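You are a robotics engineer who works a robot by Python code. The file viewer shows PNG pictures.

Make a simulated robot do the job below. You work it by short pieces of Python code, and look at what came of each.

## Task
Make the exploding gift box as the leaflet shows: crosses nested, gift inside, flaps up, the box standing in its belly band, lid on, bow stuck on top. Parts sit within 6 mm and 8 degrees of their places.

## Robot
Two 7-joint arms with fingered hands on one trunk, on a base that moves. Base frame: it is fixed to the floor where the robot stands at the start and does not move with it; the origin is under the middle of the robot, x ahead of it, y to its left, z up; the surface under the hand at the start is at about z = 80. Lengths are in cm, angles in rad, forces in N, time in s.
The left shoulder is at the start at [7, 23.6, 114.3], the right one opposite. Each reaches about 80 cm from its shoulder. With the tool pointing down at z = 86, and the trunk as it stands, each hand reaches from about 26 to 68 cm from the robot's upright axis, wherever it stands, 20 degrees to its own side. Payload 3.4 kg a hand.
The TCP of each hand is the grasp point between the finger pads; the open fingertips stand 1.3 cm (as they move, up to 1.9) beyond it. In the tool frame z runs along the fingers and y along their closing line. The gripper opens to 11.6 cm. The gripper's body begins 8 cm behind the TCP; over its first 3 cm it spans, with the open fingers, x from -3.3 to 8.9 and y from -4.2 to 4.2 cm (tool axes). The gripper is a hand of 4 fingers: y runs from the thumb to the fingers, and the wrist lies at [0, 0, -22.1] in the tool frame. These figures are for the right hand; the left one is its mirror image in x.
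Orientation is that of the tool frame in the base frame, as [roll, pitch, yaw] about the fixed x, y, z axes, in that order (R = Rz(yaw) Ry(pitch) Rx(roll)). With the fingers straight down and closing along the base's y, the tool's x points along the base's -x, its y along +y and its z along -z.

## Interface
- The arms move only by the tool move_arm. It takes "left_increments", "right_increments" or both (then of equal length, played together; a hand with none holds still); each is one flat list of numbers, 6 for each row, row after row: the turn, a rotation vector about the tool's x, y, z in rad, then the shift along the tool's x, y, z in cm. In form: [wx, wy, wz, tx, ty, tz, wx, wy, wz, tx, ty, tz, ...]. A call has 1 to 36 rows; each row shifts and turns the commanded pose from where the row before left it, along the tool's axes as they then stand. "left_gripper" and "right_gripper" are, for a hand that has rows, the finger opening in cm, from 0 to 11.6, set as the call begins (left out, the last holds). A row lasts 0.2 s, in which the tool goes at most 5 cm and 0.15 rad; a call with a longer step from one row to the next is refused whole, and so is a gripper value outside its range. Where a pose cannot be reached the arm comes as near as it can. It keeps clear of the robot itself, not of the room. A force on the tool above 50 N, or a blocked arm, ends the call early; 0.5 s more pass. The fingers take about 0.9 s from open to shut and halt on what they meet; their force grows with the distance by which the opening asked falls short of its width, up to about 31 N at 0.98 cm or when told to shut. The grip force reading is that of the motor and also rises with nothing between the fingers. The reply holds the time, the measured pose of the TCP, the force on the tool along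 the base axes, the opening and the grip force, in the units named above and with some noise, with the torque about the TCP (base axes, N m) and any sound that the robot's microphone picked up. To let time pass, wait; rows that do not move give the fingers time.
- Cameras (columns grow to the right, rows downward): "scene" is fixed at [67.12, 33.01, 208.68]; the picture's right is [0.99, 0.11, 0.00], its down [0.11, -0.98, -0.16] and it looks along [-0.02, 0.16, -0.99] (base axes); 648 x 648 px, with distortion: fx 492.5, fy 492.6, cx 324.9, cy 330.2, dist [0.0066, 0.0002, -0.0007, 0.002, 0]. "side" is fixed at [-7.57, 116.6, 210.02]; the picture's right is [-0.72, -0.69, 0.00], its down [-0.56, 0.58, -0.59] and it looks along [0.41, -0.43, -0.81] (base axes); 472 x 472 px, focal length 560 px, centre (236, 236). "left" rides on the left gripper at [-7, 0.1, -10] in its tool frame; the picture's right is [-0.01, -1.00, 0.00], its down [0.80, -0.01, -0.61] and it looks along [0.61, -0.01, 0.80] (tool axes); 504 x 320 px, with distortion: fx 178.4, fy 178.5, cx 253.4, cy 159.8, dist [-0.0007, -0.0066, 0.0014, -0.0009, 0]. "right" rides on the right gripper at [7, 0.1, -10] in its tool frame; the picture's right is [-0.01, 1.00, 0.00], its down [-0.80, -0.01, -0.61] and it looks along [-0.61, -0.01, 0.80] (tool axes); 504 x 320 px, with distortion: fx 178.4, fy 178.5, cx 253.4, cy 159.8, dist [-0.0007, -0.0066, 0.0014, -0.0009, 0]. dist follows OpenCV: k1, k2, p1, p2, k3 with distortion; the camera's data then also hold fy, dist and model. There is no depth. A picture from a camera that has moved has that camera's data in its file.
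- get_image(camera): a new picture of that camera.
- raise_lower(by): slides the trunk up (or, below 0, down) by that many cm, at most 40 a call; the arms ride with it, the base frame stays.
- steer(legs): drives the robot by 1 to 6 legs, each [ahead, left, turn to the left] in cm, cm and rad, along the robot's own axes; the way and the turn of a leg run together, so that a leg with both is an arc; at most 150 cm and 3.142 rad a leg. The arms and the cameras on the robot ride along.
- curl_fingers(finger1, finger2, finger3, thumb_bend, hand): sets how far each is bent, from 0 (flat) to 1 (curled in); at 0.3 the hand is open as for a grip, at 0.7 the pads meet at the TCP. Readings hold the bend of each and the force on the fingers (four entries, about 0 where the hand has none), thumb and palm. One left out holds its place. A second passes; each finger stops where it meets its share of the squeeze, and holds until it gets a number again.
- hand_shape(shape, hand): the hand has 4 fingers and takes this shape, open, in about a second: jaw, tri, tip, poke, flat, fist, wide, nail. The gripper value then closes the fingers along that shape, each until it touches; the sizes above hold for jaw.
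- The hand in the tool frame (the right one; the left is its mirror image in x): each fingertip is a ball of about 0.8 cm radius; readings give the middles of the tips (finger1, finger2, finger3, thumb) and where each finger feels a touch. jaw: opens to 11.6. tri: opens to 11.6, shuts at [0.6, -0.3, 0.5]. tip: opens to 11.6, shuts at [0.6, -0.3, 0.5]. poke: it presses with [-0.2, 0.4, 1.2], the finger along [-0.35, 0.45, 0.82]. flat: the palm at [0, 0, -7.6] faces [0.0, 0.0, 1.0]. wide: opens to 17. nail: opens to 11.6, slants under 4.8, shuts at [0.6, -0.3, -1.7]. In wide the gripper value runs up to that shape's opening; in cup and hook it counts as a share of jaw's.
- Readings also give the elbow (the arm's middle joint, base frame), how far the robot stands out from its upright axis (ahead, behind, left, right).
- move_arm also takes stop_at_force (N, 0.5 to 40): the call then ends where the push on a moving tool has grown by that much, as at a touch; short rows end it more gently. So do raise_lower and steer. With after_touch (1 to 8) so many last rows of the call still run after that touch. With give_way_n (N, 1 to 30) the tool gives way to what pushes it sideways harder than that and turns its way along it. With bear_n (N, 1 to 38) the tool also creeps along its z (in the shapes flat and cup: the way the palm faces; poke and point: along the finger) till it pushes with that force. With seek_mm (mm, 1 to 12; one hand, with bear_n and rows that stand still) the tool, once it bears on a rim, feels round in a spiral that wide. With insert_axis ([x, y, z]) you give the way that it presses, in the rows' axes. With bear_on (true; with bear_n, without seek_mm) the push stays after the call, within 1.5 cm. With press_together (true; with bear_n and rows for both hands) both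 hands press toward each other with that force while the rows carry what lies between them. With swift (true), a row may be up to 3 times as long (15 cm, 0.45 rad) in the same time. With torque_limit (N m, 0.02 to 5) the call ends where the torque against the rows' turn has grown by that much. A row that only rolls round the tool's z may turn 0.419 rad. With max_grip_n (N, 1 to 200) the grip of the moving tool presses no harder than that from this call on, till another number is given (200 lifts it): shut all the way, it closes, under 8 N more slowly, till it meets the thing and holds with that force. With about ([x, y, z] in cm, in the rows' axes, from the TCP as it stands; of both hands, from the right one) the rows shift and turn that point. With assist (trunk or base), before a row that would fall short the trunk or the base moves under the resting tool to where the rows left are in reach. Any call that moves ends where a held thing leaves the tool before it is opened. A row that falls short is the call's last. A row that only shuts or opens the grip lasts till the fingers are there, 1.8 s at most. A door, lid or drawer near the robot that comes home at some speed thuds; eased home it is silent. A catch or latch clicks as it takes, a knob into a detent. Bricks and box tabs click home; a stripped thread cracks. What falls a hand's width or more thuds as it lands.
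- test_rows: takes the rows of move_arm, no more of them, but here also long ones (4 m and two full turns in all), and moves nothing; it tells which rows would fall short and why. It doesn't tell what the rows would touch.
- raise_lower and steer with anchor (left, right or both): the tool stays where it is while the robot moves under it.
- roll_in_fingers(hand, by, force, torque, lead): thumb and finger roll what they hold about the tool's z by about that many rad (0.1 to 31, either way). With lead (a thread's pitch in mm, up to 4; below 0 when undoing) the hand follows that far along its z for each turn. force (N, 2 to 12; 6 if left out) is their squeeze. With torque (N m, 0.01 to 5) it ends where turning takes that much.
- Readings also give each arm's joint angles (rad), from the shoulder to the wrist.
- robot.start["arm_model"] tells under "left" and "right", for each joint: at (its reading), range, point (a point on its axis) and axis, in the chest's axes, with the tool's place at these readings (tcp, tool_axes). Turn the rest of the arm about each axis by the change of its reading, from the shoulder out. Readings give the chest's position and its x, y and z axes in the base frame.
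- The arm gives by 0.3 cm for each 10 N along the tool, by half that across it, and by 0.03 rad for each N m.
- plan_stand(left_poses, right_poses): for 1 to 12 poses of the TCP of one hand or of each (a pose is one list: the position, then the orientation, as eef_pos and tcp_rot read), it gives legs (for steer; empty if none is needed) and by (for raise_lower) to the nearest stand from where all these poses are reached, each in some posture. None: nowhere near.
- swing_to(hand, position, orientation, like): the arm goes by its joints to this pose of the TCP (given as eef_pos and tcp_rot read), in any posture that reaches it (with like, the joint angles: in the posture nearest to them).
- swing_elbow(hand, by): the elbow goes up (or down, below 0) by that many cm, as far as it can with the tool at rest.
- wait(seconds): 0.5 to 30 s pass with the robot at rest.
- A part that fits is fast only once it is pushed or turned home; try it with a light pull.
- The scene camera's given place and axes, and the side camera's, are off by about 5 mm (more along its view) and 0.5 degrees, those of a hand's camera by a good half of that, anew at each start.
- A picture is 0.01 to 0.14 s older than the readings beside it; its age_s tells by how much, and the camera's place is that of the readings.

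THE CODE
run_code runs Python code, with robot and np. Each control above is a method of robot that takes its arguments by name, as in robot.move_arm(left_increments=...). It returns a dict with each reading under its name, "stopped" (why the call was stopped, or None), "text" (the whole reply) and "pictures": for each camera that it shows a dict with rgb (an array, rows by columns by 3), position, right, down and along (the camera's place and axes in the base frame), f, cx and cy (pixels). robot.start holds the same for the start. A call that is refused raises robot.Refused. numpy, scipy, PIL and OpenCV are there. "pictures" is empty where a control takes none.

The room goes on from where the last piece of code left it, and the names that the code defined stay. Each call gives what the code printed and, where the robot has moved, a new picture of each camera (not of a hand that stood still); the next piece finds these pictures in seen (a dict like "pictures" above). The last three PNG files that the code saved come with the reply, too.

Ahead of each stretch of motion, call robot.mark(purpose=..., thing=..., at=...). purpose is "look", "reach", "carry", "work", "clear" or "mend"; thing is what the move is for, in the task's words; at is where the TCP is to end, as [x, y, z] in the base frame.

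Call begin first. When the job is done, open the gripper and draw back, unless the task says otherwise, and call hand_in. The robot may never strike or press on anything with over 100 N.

Request:
begin()

```text
The code runs in /workdir/runs/start0.
clock: 0.0
left_eef_pos: [35.4, 42.96, 111.32]
left_tcp_rot: [-3.141, -0.001, 3.141]
left_force: [0.4, 0.2, 0.0]
left_torque: [0.03, -0.01, 0.0]
left_grip_width: 11.61
left_gripper_force: 0.0
left_shape: jaw
left_bend: [0.3, 0.3, 0.3, 0.3]
left_finger forces: [0.0, 0.0, 0.0, 0.1, 0.0, 0.1]
left_fingertips: [[-1.9, 6.61, 0.54], [1.95, 6.56, 0.39], [1.94, -6.58, 0.48], [-1.87, -6.65, 0.53]]
left_joint angles: [0.319, 2.0, 0.019, 1.866, -1.068, 1.773, -1.29]
left_elbow: [6.18, 48.58, 126.33]
right_eef_pos: [50.56, 6.59, 103.69]
right_tcp_rot: [-3.14, 0.002, 3.141]
right_force: [-0.5, -0.3, -0.3]
right_torque: [0.02, 0.02, -0.03]
right_grip_width: 11.6
right_gripper_force: 0.1
right_shape: jaw
right_bend: [0.3, 0.3, 0.3, 0.3]
right_finger forces: [0.0, 0.1, 0.0, 0.1, 0.0, 0.0]
right_fingertips: [[1.89, 6.59, 0.53], [-1.88, 6.59, 0.53], [-1.87, -6.59, 0.38], [1.89, -6.58, 0.41]]
right_joint angles: [1.71, -0.103, -1.356, 0.951, -1.573, 1.813, 2.639]
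right_elbow: [33.77, -17.99, 118.63]
trunk travel left (down, up): [-65.0, 29.0]
robot x, y, heading: [-0.49, -0.32, -0.004]
stands out: [55.4, 26.3, 55.7, 29.2]
chest position: [0.27, 0.27, 114.31]
chest axes: [[1.0, 0.0, -0.0024], [0.0, 1.0, -0.0018], [0.0024, 0.0018, 1.0]]
at 0 s; pictures: scene, right, left, side
```

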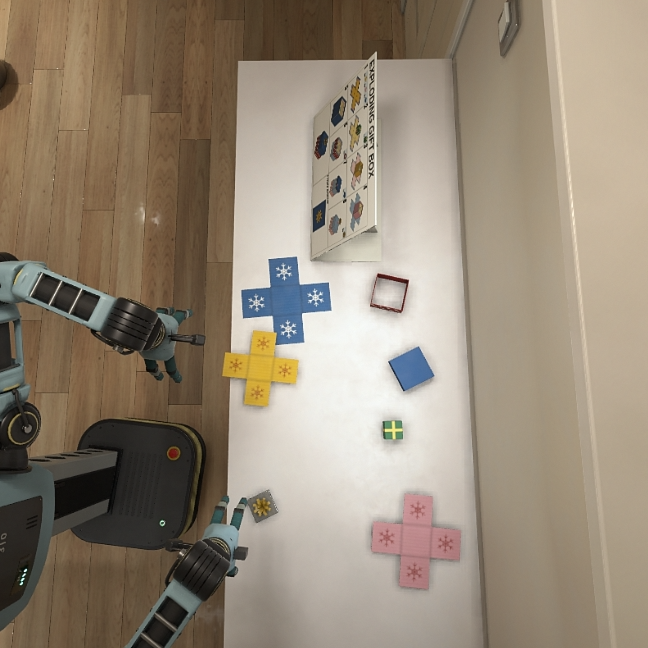

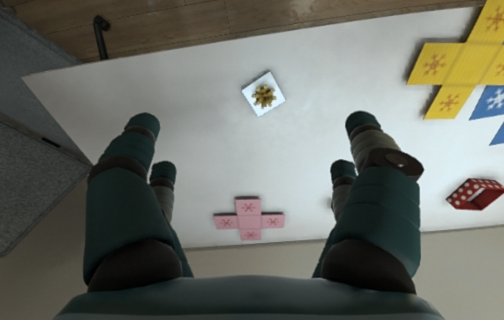

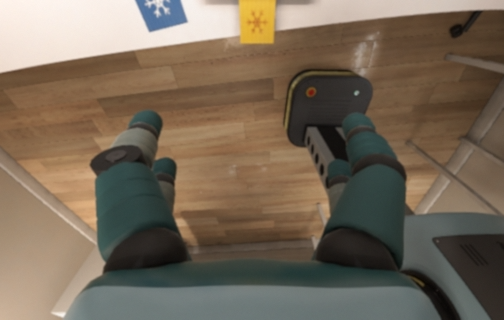

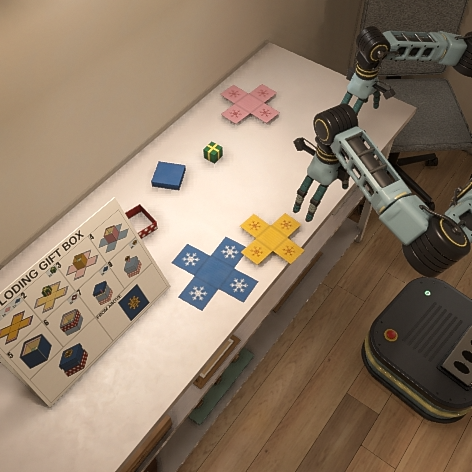

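```python
import numpy as np, cv2
from PIL import Image
print(robot.start.keys())
P=robot.start['pictures']
for k,v in P.items():
    print(k,{a:b for a,b in v.items() if a!='rgb'}, v['rgb'].shape)
def crop(img,x0,y0,x1,y1,s,name):
    c=img[y0:y1,x0:x1]
    c=cv2.resize(c,None,fx=s,fy=s,interpolation=cv2.INTER_CUBIC)
    Image.fromarray(c).save(name)
crop(P['side']['rgb'],0,180,190,420,5,'a.png')
crop(P['scene']['rgb'],290,40,400,270,5,'b.png')
crop(P['scene']['rgb'],210,240,480,600,3,'c.png')
print(robot.start['arm_model'])
```

```text
dict_keys(['stopped', 'text', 'clock', 'left_eef_pos', 'left_tcp_rot', 'left_force', 'left_torque', 'left_grip_width', 'left_gripper_force', 'left_shape', 'left_bend', 'left_finger forces', 'left_fingertips', 'left_joint angles', 'left_elbow', 'right_eef_pos', 'right_tcp_rot', 'right_force', 'right_torque', 'right_grip_width', 'right_gripper_force', 'right_shape', 'right_bend', 'right_finger forces', 'right_fingertips', 'right_joint angles', 'right_elbow', 'trunk travel left (down, up)', 'robot x, y, heading', 'stands out', 'chest position', 'chest axes', 'pictures', 'arm_model'])
scene {'position': array([ 67.12,  33.01, 208.68]), 'right': array([0.9934, 0.1147, 0.    ]), 'down': array([ 0.1132, -0.9803, -0.1621]), 'along': array([-0.0186,  0.1611, -0.9868]), 'f': 492.5, 'cx': 324.9, 'cy': 330.2, 'fy': 492.6, 'dist': array([ 0.0066,  0.0002, -0.0007,  0.002 ,  0.    ]), 'model': 'radial', 'age_s': 0.03} (648, 648, 3)
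right {'position': array([ 43.61,   6.48, 113.72]), 'right': array([ 0.0088,  1.    , -0.0011]), 'down': array([ 0.7947, -0.0063,  0.6069]), 'along': array([ 0.6069, -0.0062, -0.7947]), 'f': 178.4, 'cx': 253.4, 'cy': 159.8, 'fy': 178.5, 'dist': array([-0.0007, -0.0066,  0.0014, -0.0009,  0.    ]), 'model': 'radial', 'age_s': 0.03} (320, 504, 3)
left {'position': array([ 42.42,  42.99, 121.28]), 'right': array([ 9.4e-03, -1.0e+00, -2.0e-04]), 'down': array([-0.7939, -0.0076,  0.608 ]), 'along': array([-0.608 , -0.0056, -0.7939]), 'f': 178.4, 'cx': 253.4, 'cy': 159.8, 'fy': 178.5, 'dist': array([-0.0007, -0.0066,  0.0014, -0.0009,  0.    ]), 'model': 'radial', 'age_s': 0.039} (320, 504, 3)
side {'position': array([ -7.57, 116.6 , 210.02]), 'right': array([-0.7242, -0.6896,  0.    ]), 'down': array([-0.5566,  0.5845, -0.5903]), 'along': array([ 0.4071, -0.4275, -0.8072]), 'f': 560.5, 'cx': 236.0, 'cy': 236.0, 'age_s': 0.02} (472, 472, 3)
{'left': {'at': [0.32009, 1.99997, 0.01902, 1.86541, -1.06762, 1.7736, -1.2905], 'range': [[-1.15192, 2.96706], [-0.40143, 2.56563], [-2.56563, 2.56563], [0.03491, 2.51327], [-2.86234, 2.86234], [-2.00713, 2.00713], [-3.00197, 3.00197]], 'point': [[6.73, 16.71, 0.06], [6.73, 23.4, 0.07], [5.64, 30.85, 3.32], [5.82, 48.22, 11.86], [15.38, 48.07, 15.21], [34.79, 42.45, 19.42], [34.81, 42.47, 13.92]], 'axis': [[0.0, -1.0, -0.0018], [0.9484, -0.0006, 0.317], [0.1319, -0.9086, -0.3963], [0.3063, 0.4176, -0.8555], [-0.9404, 0.272, -0.204], [0.2769, 0.9609, 0.0046], [-0.0038, -0.0037, 1.0]], 'slides': [False, False, False, False, False, False, False], 'tcp': [34.87, 42.53, -2.72], 'tool_axes': [[-1.0, 0.0004, -0.0038], [0.0004, 1.0, 0.0037], [0.0038, 0.0037, -1.0]]}, 'right': {'at': [1.71095, -0.10228, -1.3563, 0.9519, -1.57307, 1.8127, 2.63964],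 'range': [[-1.15192, 2.96706], [-0.40143, 2.56563], [-2.56563, 2.56563], [0.03491, 2.51327], [-2.86234, 2.86234], [-2.00713, 2.00713], [-3.00197, 3.00197]], 'point': [[6.73, -17.13, -0.01], [6.73, -23.82, -0.02], [14.81, -22.99, 1.14], [33.29, -18.25, 4.42], [40.33, -11.37, 6.79], [49.95, 6.18, 11.82], [49.98, 6.2, 6.32]], 'axis': [[0.0, -1.0, -0.0018], [0.1421, 0.0018, -0.9898], [0.9847, 0.1018, 0.1416], [-0.1173, -0.2136, 0.9699], [0.4662, 0.8504, 0.2437], [-0.8766, 0.4813, -0.0024], [0.0042, 0.0026, -1.0]], 'slides': [False, False, False, False, False, False, False], 'tcp': [50.05, 6.24, -10.32], 'tool_axes': [[-1.0, 0.0001, -0.0042], [0.0001, 1.0, 0.0026], [0.0042, 0.0026, -1.0]]}}
at 0 s; pictures: a.png, b.png, c.png
```

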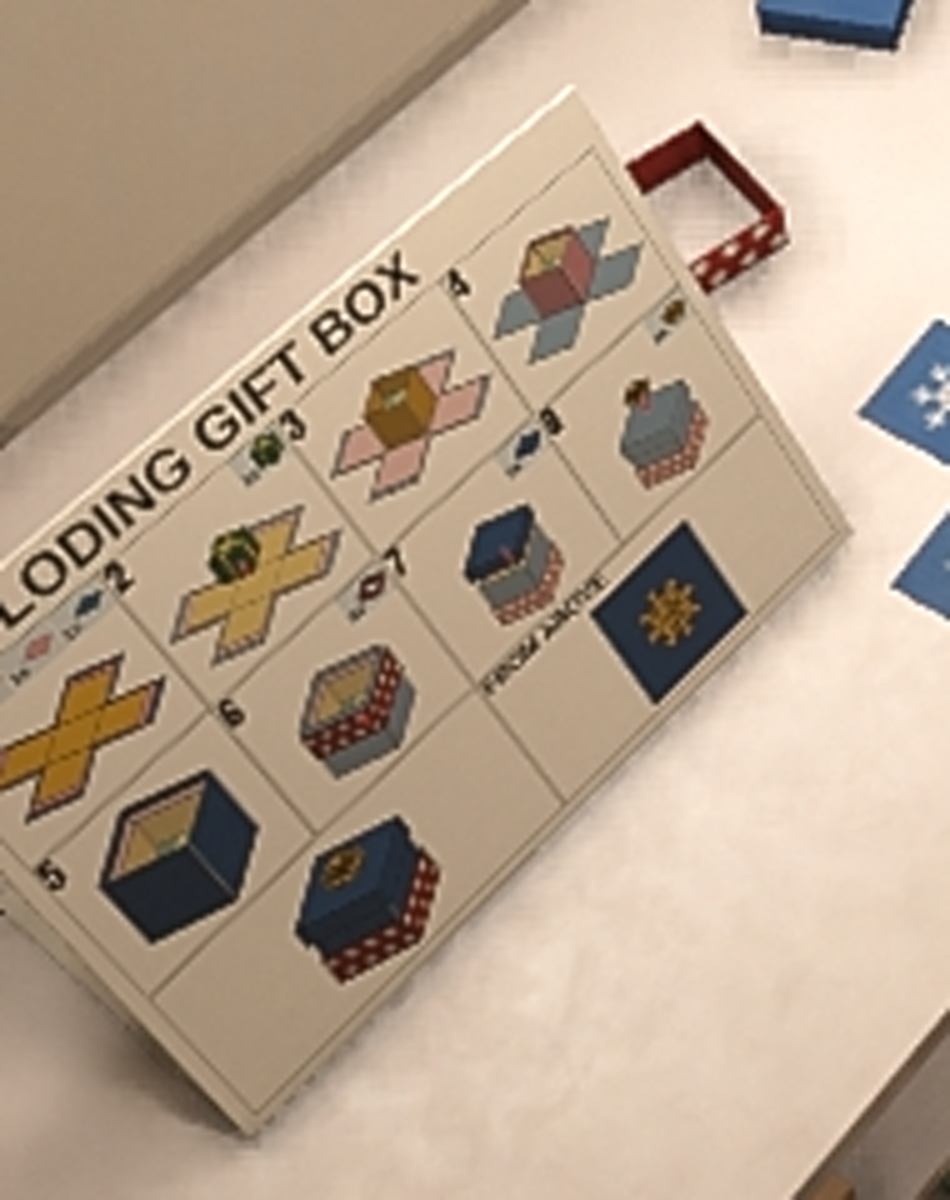

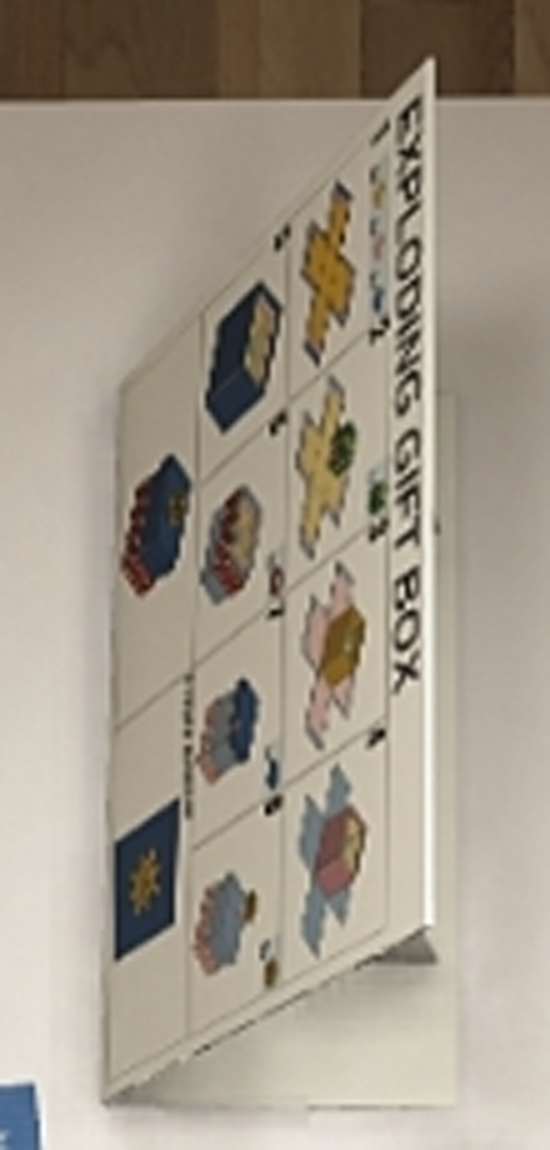

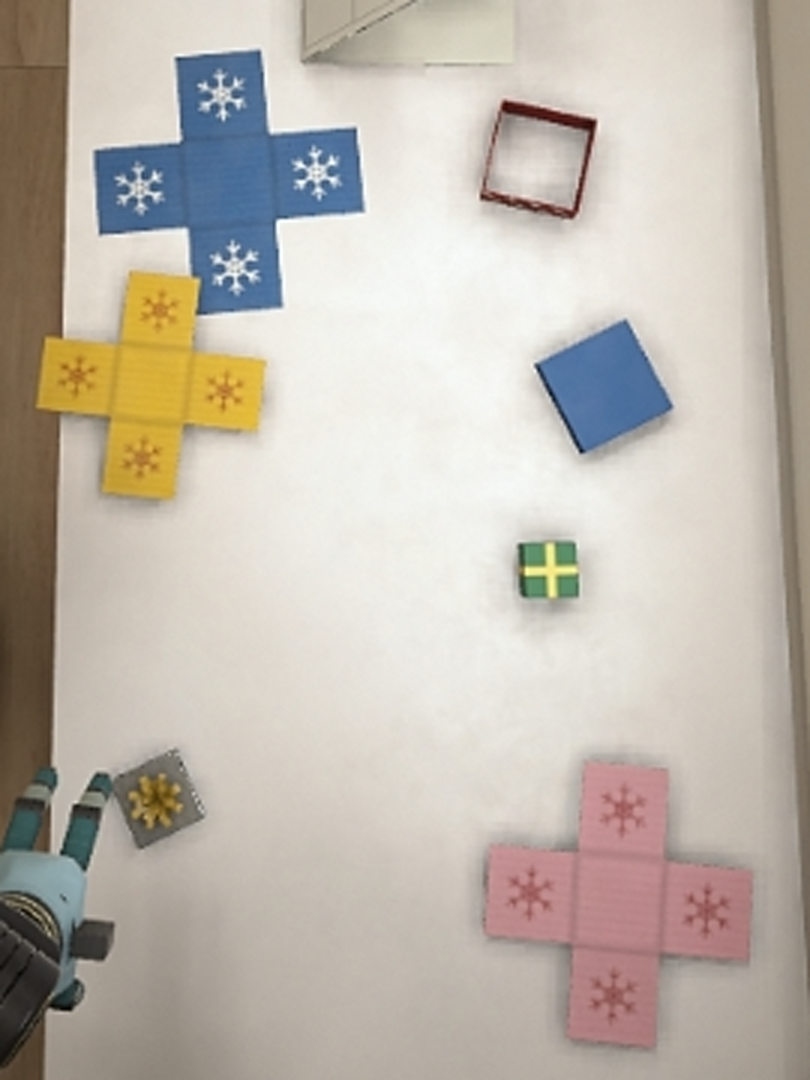

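```python
def grab(cam,n=8):
    ims=[]
    for i in range(n):
        r=robot.get_image(camera=cam)
        p=r['pictures'][cam] if 'pictures' in r else r
        ims.append(p['rgb'].astype(np.float32))
    p=dict(p); p['rgb']=np.clip(np.mean(ims,0),0,255).astype(np.uint8); p['f32']=np.mean(ims,0)
    return p
r=robot.get_image(camera='scene'); print(r.keys(), r.get('clock'))
S0=grab('scene'); D0=grab('side'); R0=grab('right'); L0=grab('left')
def proj(c,X):
    X=np.atleast_2d(np.array(X,float))-c['position']
    x=X@c['right']/(X@c['along']); y=X@c['down']/(X@c['along'])
    if 'dist' in c:
        k1,k2,p1,p2,k3=c['dist']; r2=x*x+y*y
        rad=1+k1*r2+k2*r2**2+k3*r2**3
        x,y=x*rad+2*p1*x*y+p2*(r2+2*x*x), y*rad+p1*(r2+2*y*y)+2*p2*x*y
    return np.stack([c['f']*x+c['cx'],c.get('fy',c['f'])*y+c['cy']],-1)
def ray(c,uv):
    uv=np.atleast_2d(np.array(uv,float))
    K=np.array([[c['f'],0,c['cx']],[0,c.get('fy',c['f']),c['cy']],[0,0,1]])
    n=cv2.undistortPoints(uv.reshape(-1,1,2),K,np.array(c.get('dist',np.zeros(5)),float)).reshape(-1,2)
    d=n[:,:1]*c['right']+n[:,1:]*c['down']+c['along']
    return d/np.linalg.norm(d,axis=1,keepdims=True)
def onz(c,uv,z):
    d=ray(c,uv); t=(z-c['position'][2])/d[:,2]
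    return c['position']+d*t[:,None]
def tri(*obs):
    A=np.zeros((3,3));b=np.zeros(3)
    for c,uv in obs:
        d=ray(c,uv)[0]; M=np.eye(3)-np.outer(d,d); A+=M;b+=M@c['position']
    X=np.linalg.solve(A,b)
    return X,[np.round(proj(c,X)[0]-np.array(uv),1) for c,uv in obs]
src=np.float32([[573/5,85/5+180],[852/5,530/5+180],[245/5,1135/5+180]])
# leaflet in scene
ls=np.float32([[290+432/5,40+58/5],[290+432/5,40+925/5],[290+104/5,40+1103/5],[290+122/5,40+385/5]])
H=cv2.getPerspectiveTransform(ls,np.float32([[0,0],[1400,0],[1400,1000],[0,1000]]))
Image.fromarray(cv2.warpPerspective(S0['rgb'],H,(1400,1000),flags=cv2.INTER_CUBIC)).save('a.png')
crop(D0['rgb'],110,70,330,320,5,'b.png')
crop(R0['rgb'],180,0,504,260,4,'c.png')
```

```text
dict_keys(['stopped', 'text', 'taken', 'pictures']) None
at 0 s; pictures: a.png, b.png, c.png
```

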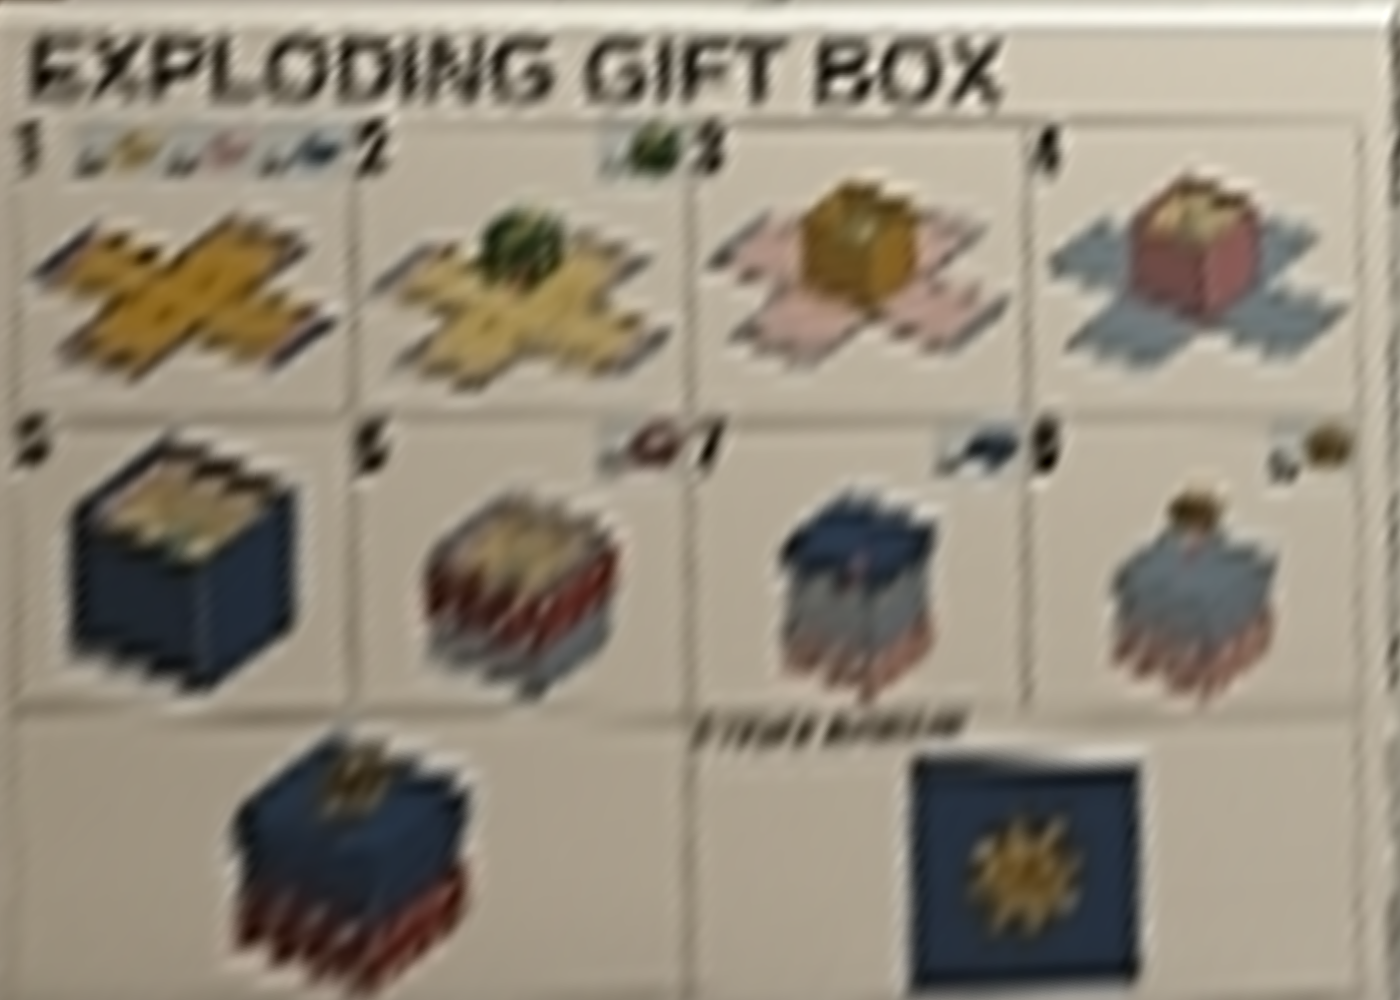

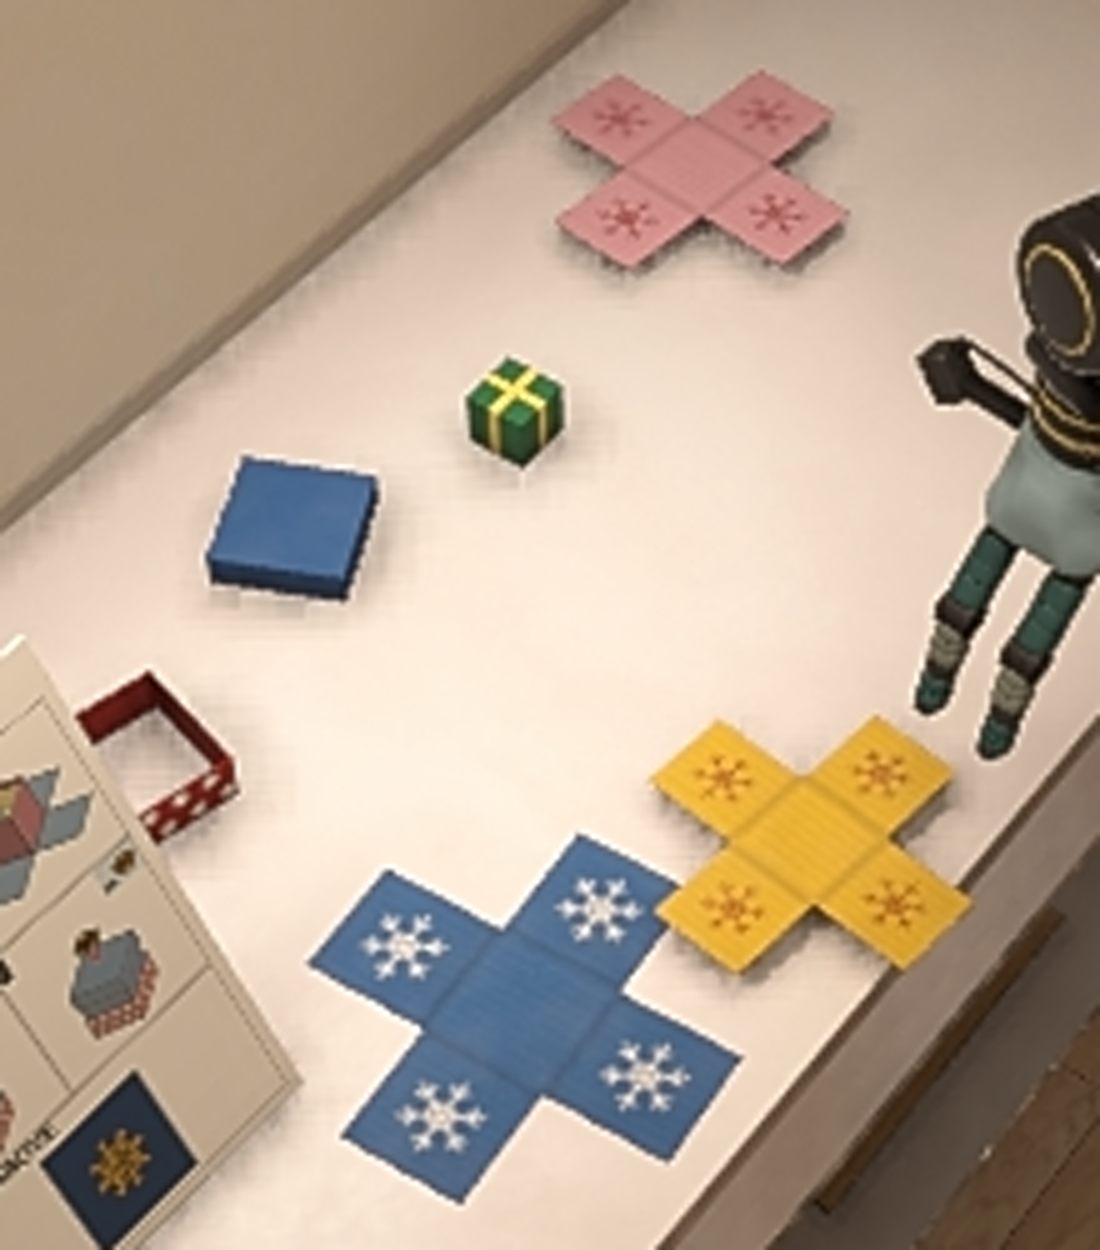

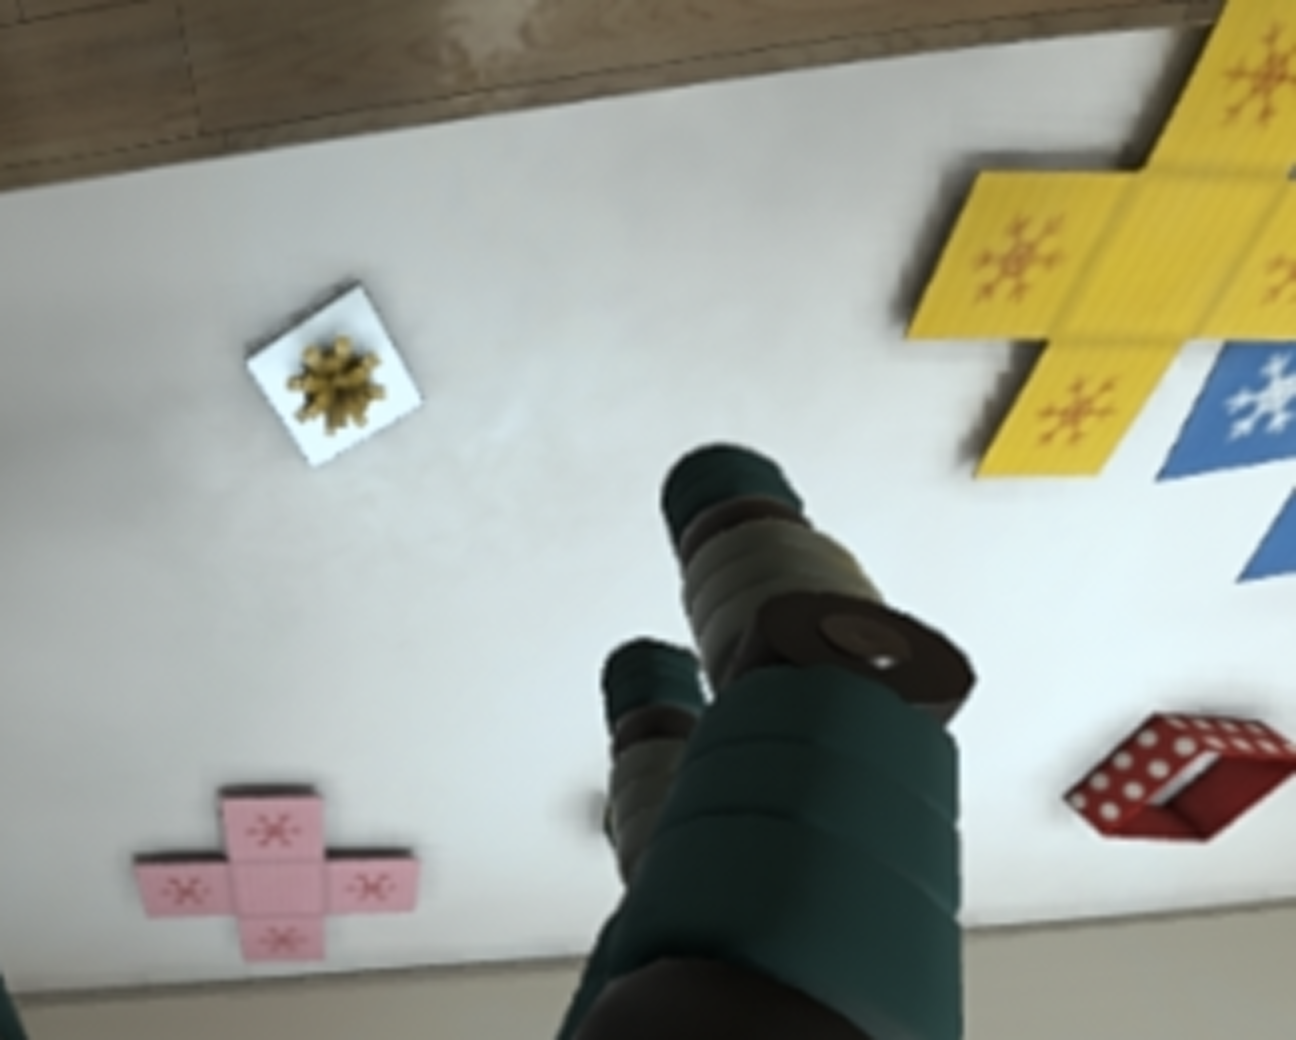

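```python
def cropg(c,x0,y0,x1,y1,s,name=None,pts=None,polys=None,step=10,gain=1.0):
    img=c['rgb'] if isinstance(c,dict) else c
    M=np.float32([[s,0,-x0*s],[0,s,-y0*s]])  # pixel centre u -> (u-x0)*s
    o=cv2.warpAffine(img,M,(int((x1-x0)*s),int((y1-y0)*s)),flags=cv2.INTER_CUBIC)
    if gain!=1: o=np.clip(255*(o/255.)**(1/gain),0,255).astype(np.uint8)
    o=np.ascontiguousarray(o)
    if step:
        for u in range((x0//step+1)*step,x1,step):
            cv2.line(o,(int((u-x0)*s),0),(int((u-x0)*s),8),(255,0,0),1); cv2.putText(o,str(u),(int((u-x0)*s)-10,20),0,0.35,(255,0,0),1)
        for v in range((y0//step+1)*step,y1,step):
            cv2.line(o,(0,int((v-y0)*s)),(8,int((v-y0)*s)),(255,0,0),1); cv2.putText(o,str(v),(10,int((v-y0)*s)+4),0,0.35,(255,0,0),1)
    if pts is not None:
        for p in pts: cv2.circle(o,(int(round((p[0]-x0)*s)),int(round((p[1]-y0)*s))),3,(255,0,255),1)
    if polys is not None:
        for pl in polys:
            q=np.round((np.array(pl)-[x0,y0])*s*16).astype(np.int32)
            cv2.polylines(o,[q],True,(0,255,0),1,cv2.LINE_AA,4)
    if name: Image.fromarray(o).save(name)
    return o
def sc(u,v): return (210+(u+.5)/3-.5,240+(v+.5)/3-.5)
def sd(u,v): return (110+(u+.5)/5-.5,70+(v+.5)/5-.5)
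def rr(u,v): return (180+(u+.5)/4-.5,(v+.5)/4-.5)
print('blue')
for a,b in [((176,57),(460,1203)),((261,49),(342,1135)),((357,127),(310,965)),((365,211),(388,870)),((283,307),(578,833)),((94,150),(668,1163)),((99,236),(742,1057))]:
    print(tri((S0,sc(*a)),(D0,sd(*b))))
print('yellow')
for a,b in [((130,270),(738,973)),((200,277),(657,915)),((266,359),(651,781)),((259,432),(717,720)),((173,500),(877,715)),((102,492),(954,775)),((37,408),(971,903)),((45,336),(905,970))]:
    print(tri((S0,sc(*a)),(D0,sd(*b))))
print('pink')
for a,b in [((585,761),(630,269)),((668,768),(556,222)),((753,871),(553,121)),((750,963),(617,74)),((654,1048),(762,70)),((567,1040),(834,115)),((485,935),(849,212)),((489,843),(783,265))]:
    print(tri((S0,sc(*a)),(D0,sd(*b))))
print('lid')
for a,b in [((536,365),(347,573)),((626,320),(207,557)),((673,407),(243,456)),((586,452),(377,477))]:
    print(tri((S0,sc(*a)),(D0,sd(*b))))
cropg(S0,360,260,450,450,6,'a.png')
cropg(D0,115,130,235,250,9,'b.png')
cropg(L0,120,0,320,80,6,'c.png')
```

```text
blue
(array([47.43052522, 71.61532178, 80.89002262]), [array([ 0.4, -0.3]), array([0.5, 0. ])])
(array([54.87735115, 73.15393471, 80.96831452]), [array([ 0.2, -0.2]), array([0.3, 0. ])])
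(array([64.21542904, 66.989379  , 80.76116231]), [array([ 0. , -0.1]), array([0., 0.])])
(array([65.80721767, 59.52373927, 80.65900475]), [array([ 0.1, -0.1]), array([0.1, 0. ])])
(array([59.71540579, 50.23550559, 80.74930348]), [array([ 0.4, -0.3]), array([0.4, 0. ])])
(array([41.29277659, 62.32609028, 80.68768112]), [array([ 0.5, -0.4]), array([0.6, 0. ])])
(array([42.86237888, 54.7203678 , 80.58911811]), [array([ 0.7, -0.5]), array([0.8, 0. ])])
yellow
(array([46.14584229, 51.71017215, 82.08264914]), [array([ 0.2, -0.2]), array([0.2, 0. ])])
(array([52.1878021 , 51.81685145, 81.71494703]), [array([ 0. , -0.1]), array([0., 0.])])
(array([58.78008604, 45.34470877, 81.85630567]), [array([-0., -0.]), array([-0.,  0.])])
(array([59.06371886, 39.18211146, 81.61529857]), [array([ 0.5, -0.4]), array([0.6, 0. ])])
(array([52.49095342, 32.59311138, 81.79305655]), [array([ 0.4, -0.3]), array([0.4, 0. ])])
(array([46.44264779, 32.63480141, 81.53085727]), [array([ 0.7, -0.5]), array([ 0.8, -0. ])])
(array([39.92612173, 39.0465215 , 81.76038447]), [array([ 0.7, -0.5]), array([ 0.8, -0. ])])
(array([39.67288725, 45.19162051, 81.99737667]), [array([ 0.4, -0.3]), array([ 0.4, -0. ])])
pink
(array([88.9592673 , 15.40059911, 82.03334558]), [array([ 0.1, -0.1]), array([0., 0.])])
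(array([95.70704673, 15.61739831, 82.12410296]), [array([-0.1,  0.1]), array([-0.1,  0. ])])
(array([103.15249669,   8.38628883,  82.093616  ]), [array([-0.2,  0.1]), array([-0.2,  0. ])])
(array([103.56390355,   1.35456907,  81.81238269]), [array([ 0.2, -0.2]), array([0.1, 0. ])])
(array([96.34492359, -5.89150073, 81.95042091]), [array([ 0.1, -0.1]), array([0.1, 0. ])])
(array([89.55247317, -6.08744794, 81.70941271]), [array([ 0.6, -0.5]), array([0.5, 0. ])])
(array([82.16449301,  1.00739659, 81.90539325]), [array([ 0.2, -0.2]), array([0.2, 0. ])])
(array([81.77830235,  8.13743555, 82.10671532]), [array([ 0.2, -0.2]), array([0.2, 0. ])])
lid
(array([81.81034125, 47.38293723, 83.49165604]), [array([ 0.3, -0.3]), array([0.3, 0.1])])
(array([89.12695318, 52.15090232, 83.1368977 ]), [array([ 0.3, -0.3]), array([0.3, 0.1])])
(array([93.65476504, 45.17698992, 83.35505571]), [array([ 0.3, -0.3]), array([0.3, 0.1])])
(array([86.66694884, 40.51650343, 83.0241974 ]), [array([ 0., -0.]), array([-0.,  0.])])
at 0 s; pictures: a.png, b.png, c.png
```

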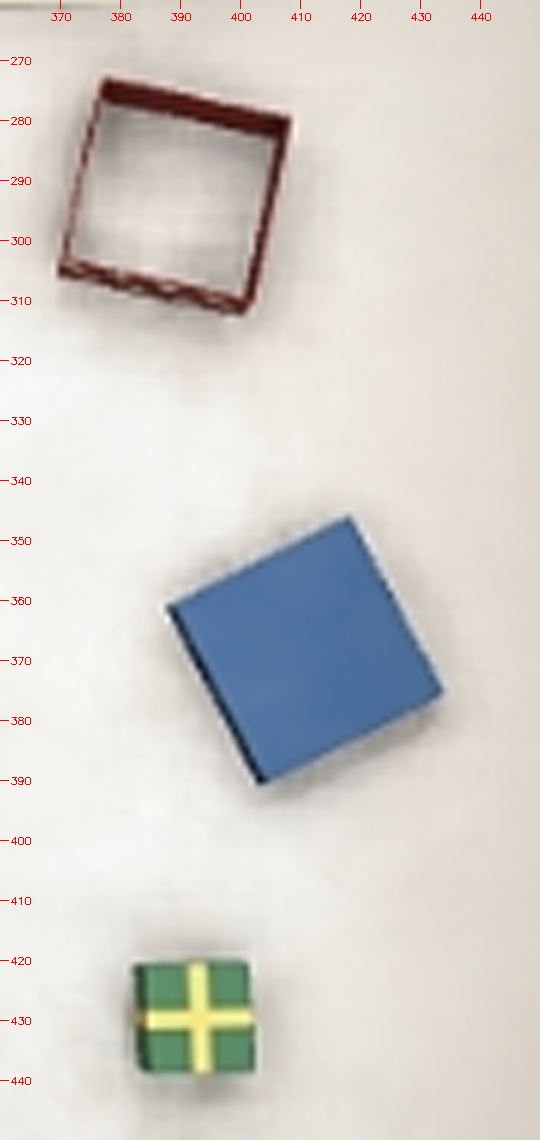

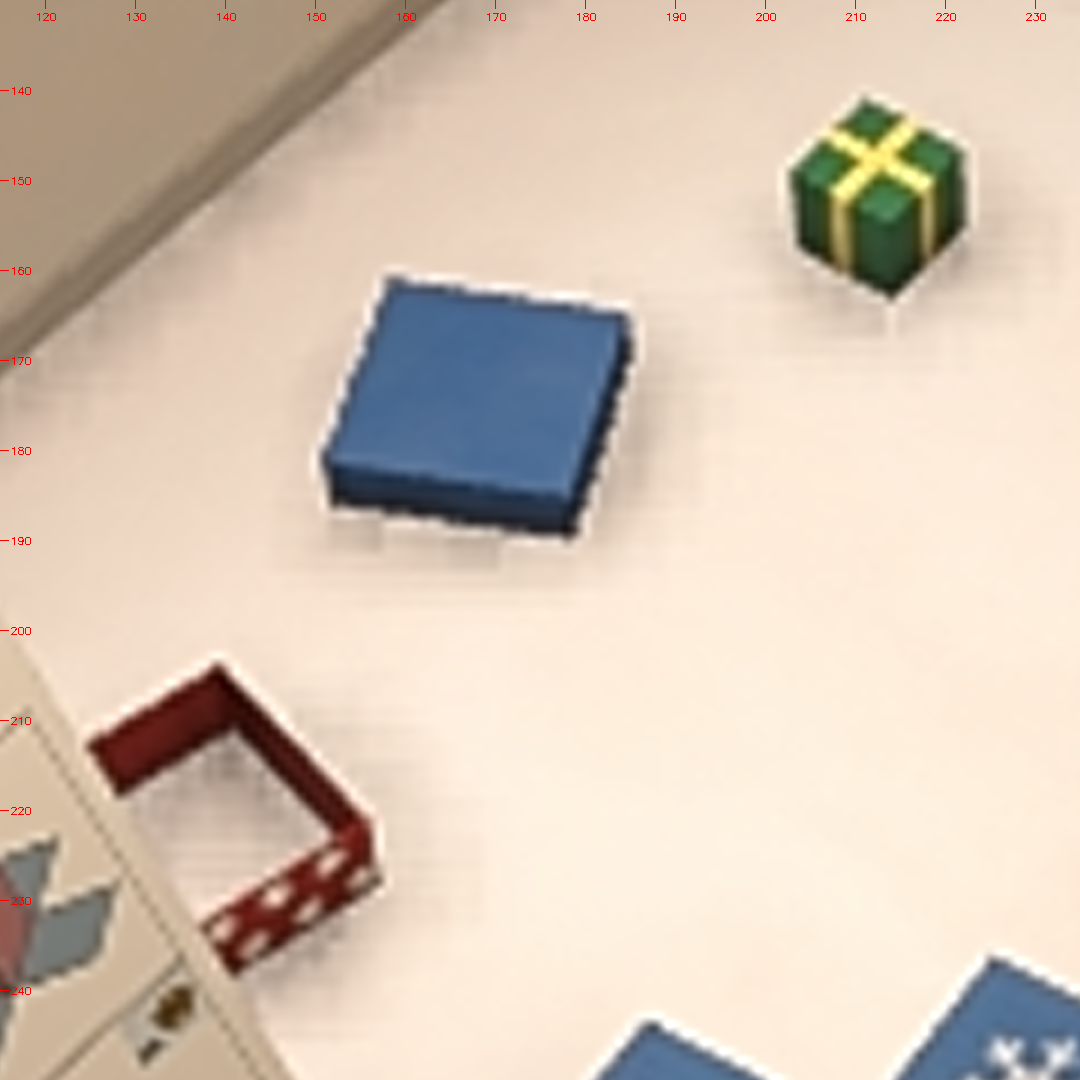

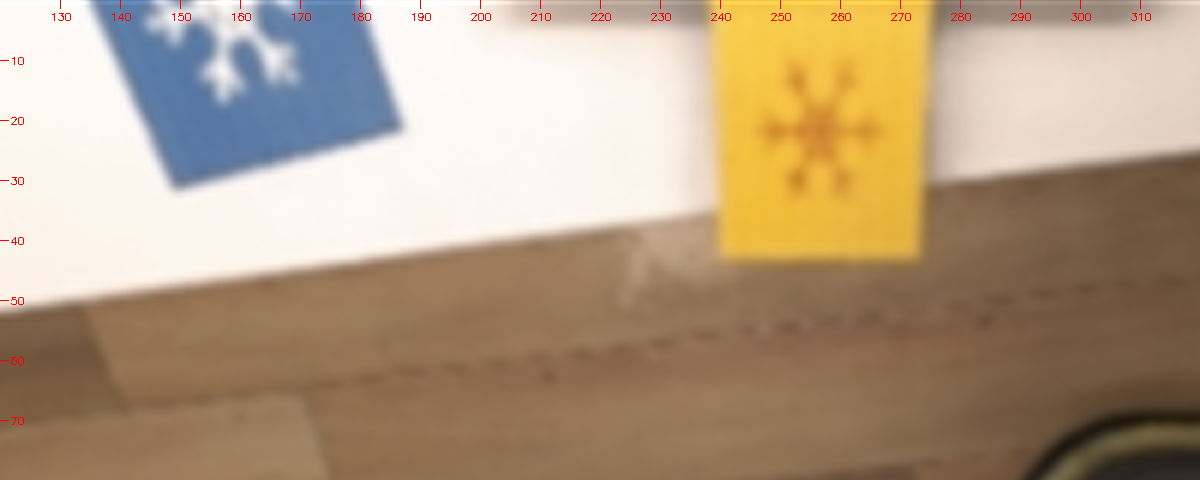

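```python
cropg(D0,100,180,472,472,3,'a.png',step=20,gain=1.6)
ld=np.float32([[114.5,197],[170.3,286],[49,407]])
A=tri((S0,ls[1]),(D0,ld[0]));B=tri((S0,ls[2]),(D0,ld[1]));C=tri((S0,ls[3]),(D0,ld[2]))
print(A,B,C)
TL=A[0]+C[0]-B[0]
q=proj(D0,[TL,A[0],B[0],C[0]]).astype(np.float32)
q[1:]=ld
H=cv2.getPerspectiveTransform(q,np.float32([[0,0],[1500,0],[1500,1000],[0,1000]]))
Image.fromarray(cv2.warpPerspective(D0['rgb'],H,(1500,1000),flags=cv2.INTER_LANCZOS4)).save('b.png')
cropg(L0,0,0,504,320,3,'c.png',step=20,gain=1.3)
print('table edge',onz(S0,[[238,61],[228,440],[223,640],[455,60],[487,640]],80.3))
print('base',onz(S0,[[207,470],[197,540],[190,425],[80,430]],15))
```

```text
(array([ 73.57387668,  73.77322193, 106.97766473]), [array([-0.3,  0.2]), array([-0.3, -0. ])]) (array([58.80519958, 72.33222162, 80.89317716]), [array([ 0.2, -0.2]), array([0.2, 0. ])]) (array([ 54.81970274, 114.03670171,  81.19800189]), [array([ 0.3, -0.3]), array([0.5, 0.1])])
table edge [[ 30.5631153  129.47962569  80.3       ]
 [ 43.39109875  22.94748866  80.3       ]
 [ 49.00499352 -23.44837801  80.3       ]
 [ 92.8701711  136.81781105  80.3       ]
 [111.60027039 -16.05090988  80.3       ]]
base [[ 24.99527192   5.85141849  15.        ]
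 [ 25.14326063 -19.52858615  15.        ]
 [ 15.8882657   21.74444711  15.        ]
 [-26.01941159  14.98509497  15.        ]]
at 0 s; pictures: a.png, b.png, c.png
```

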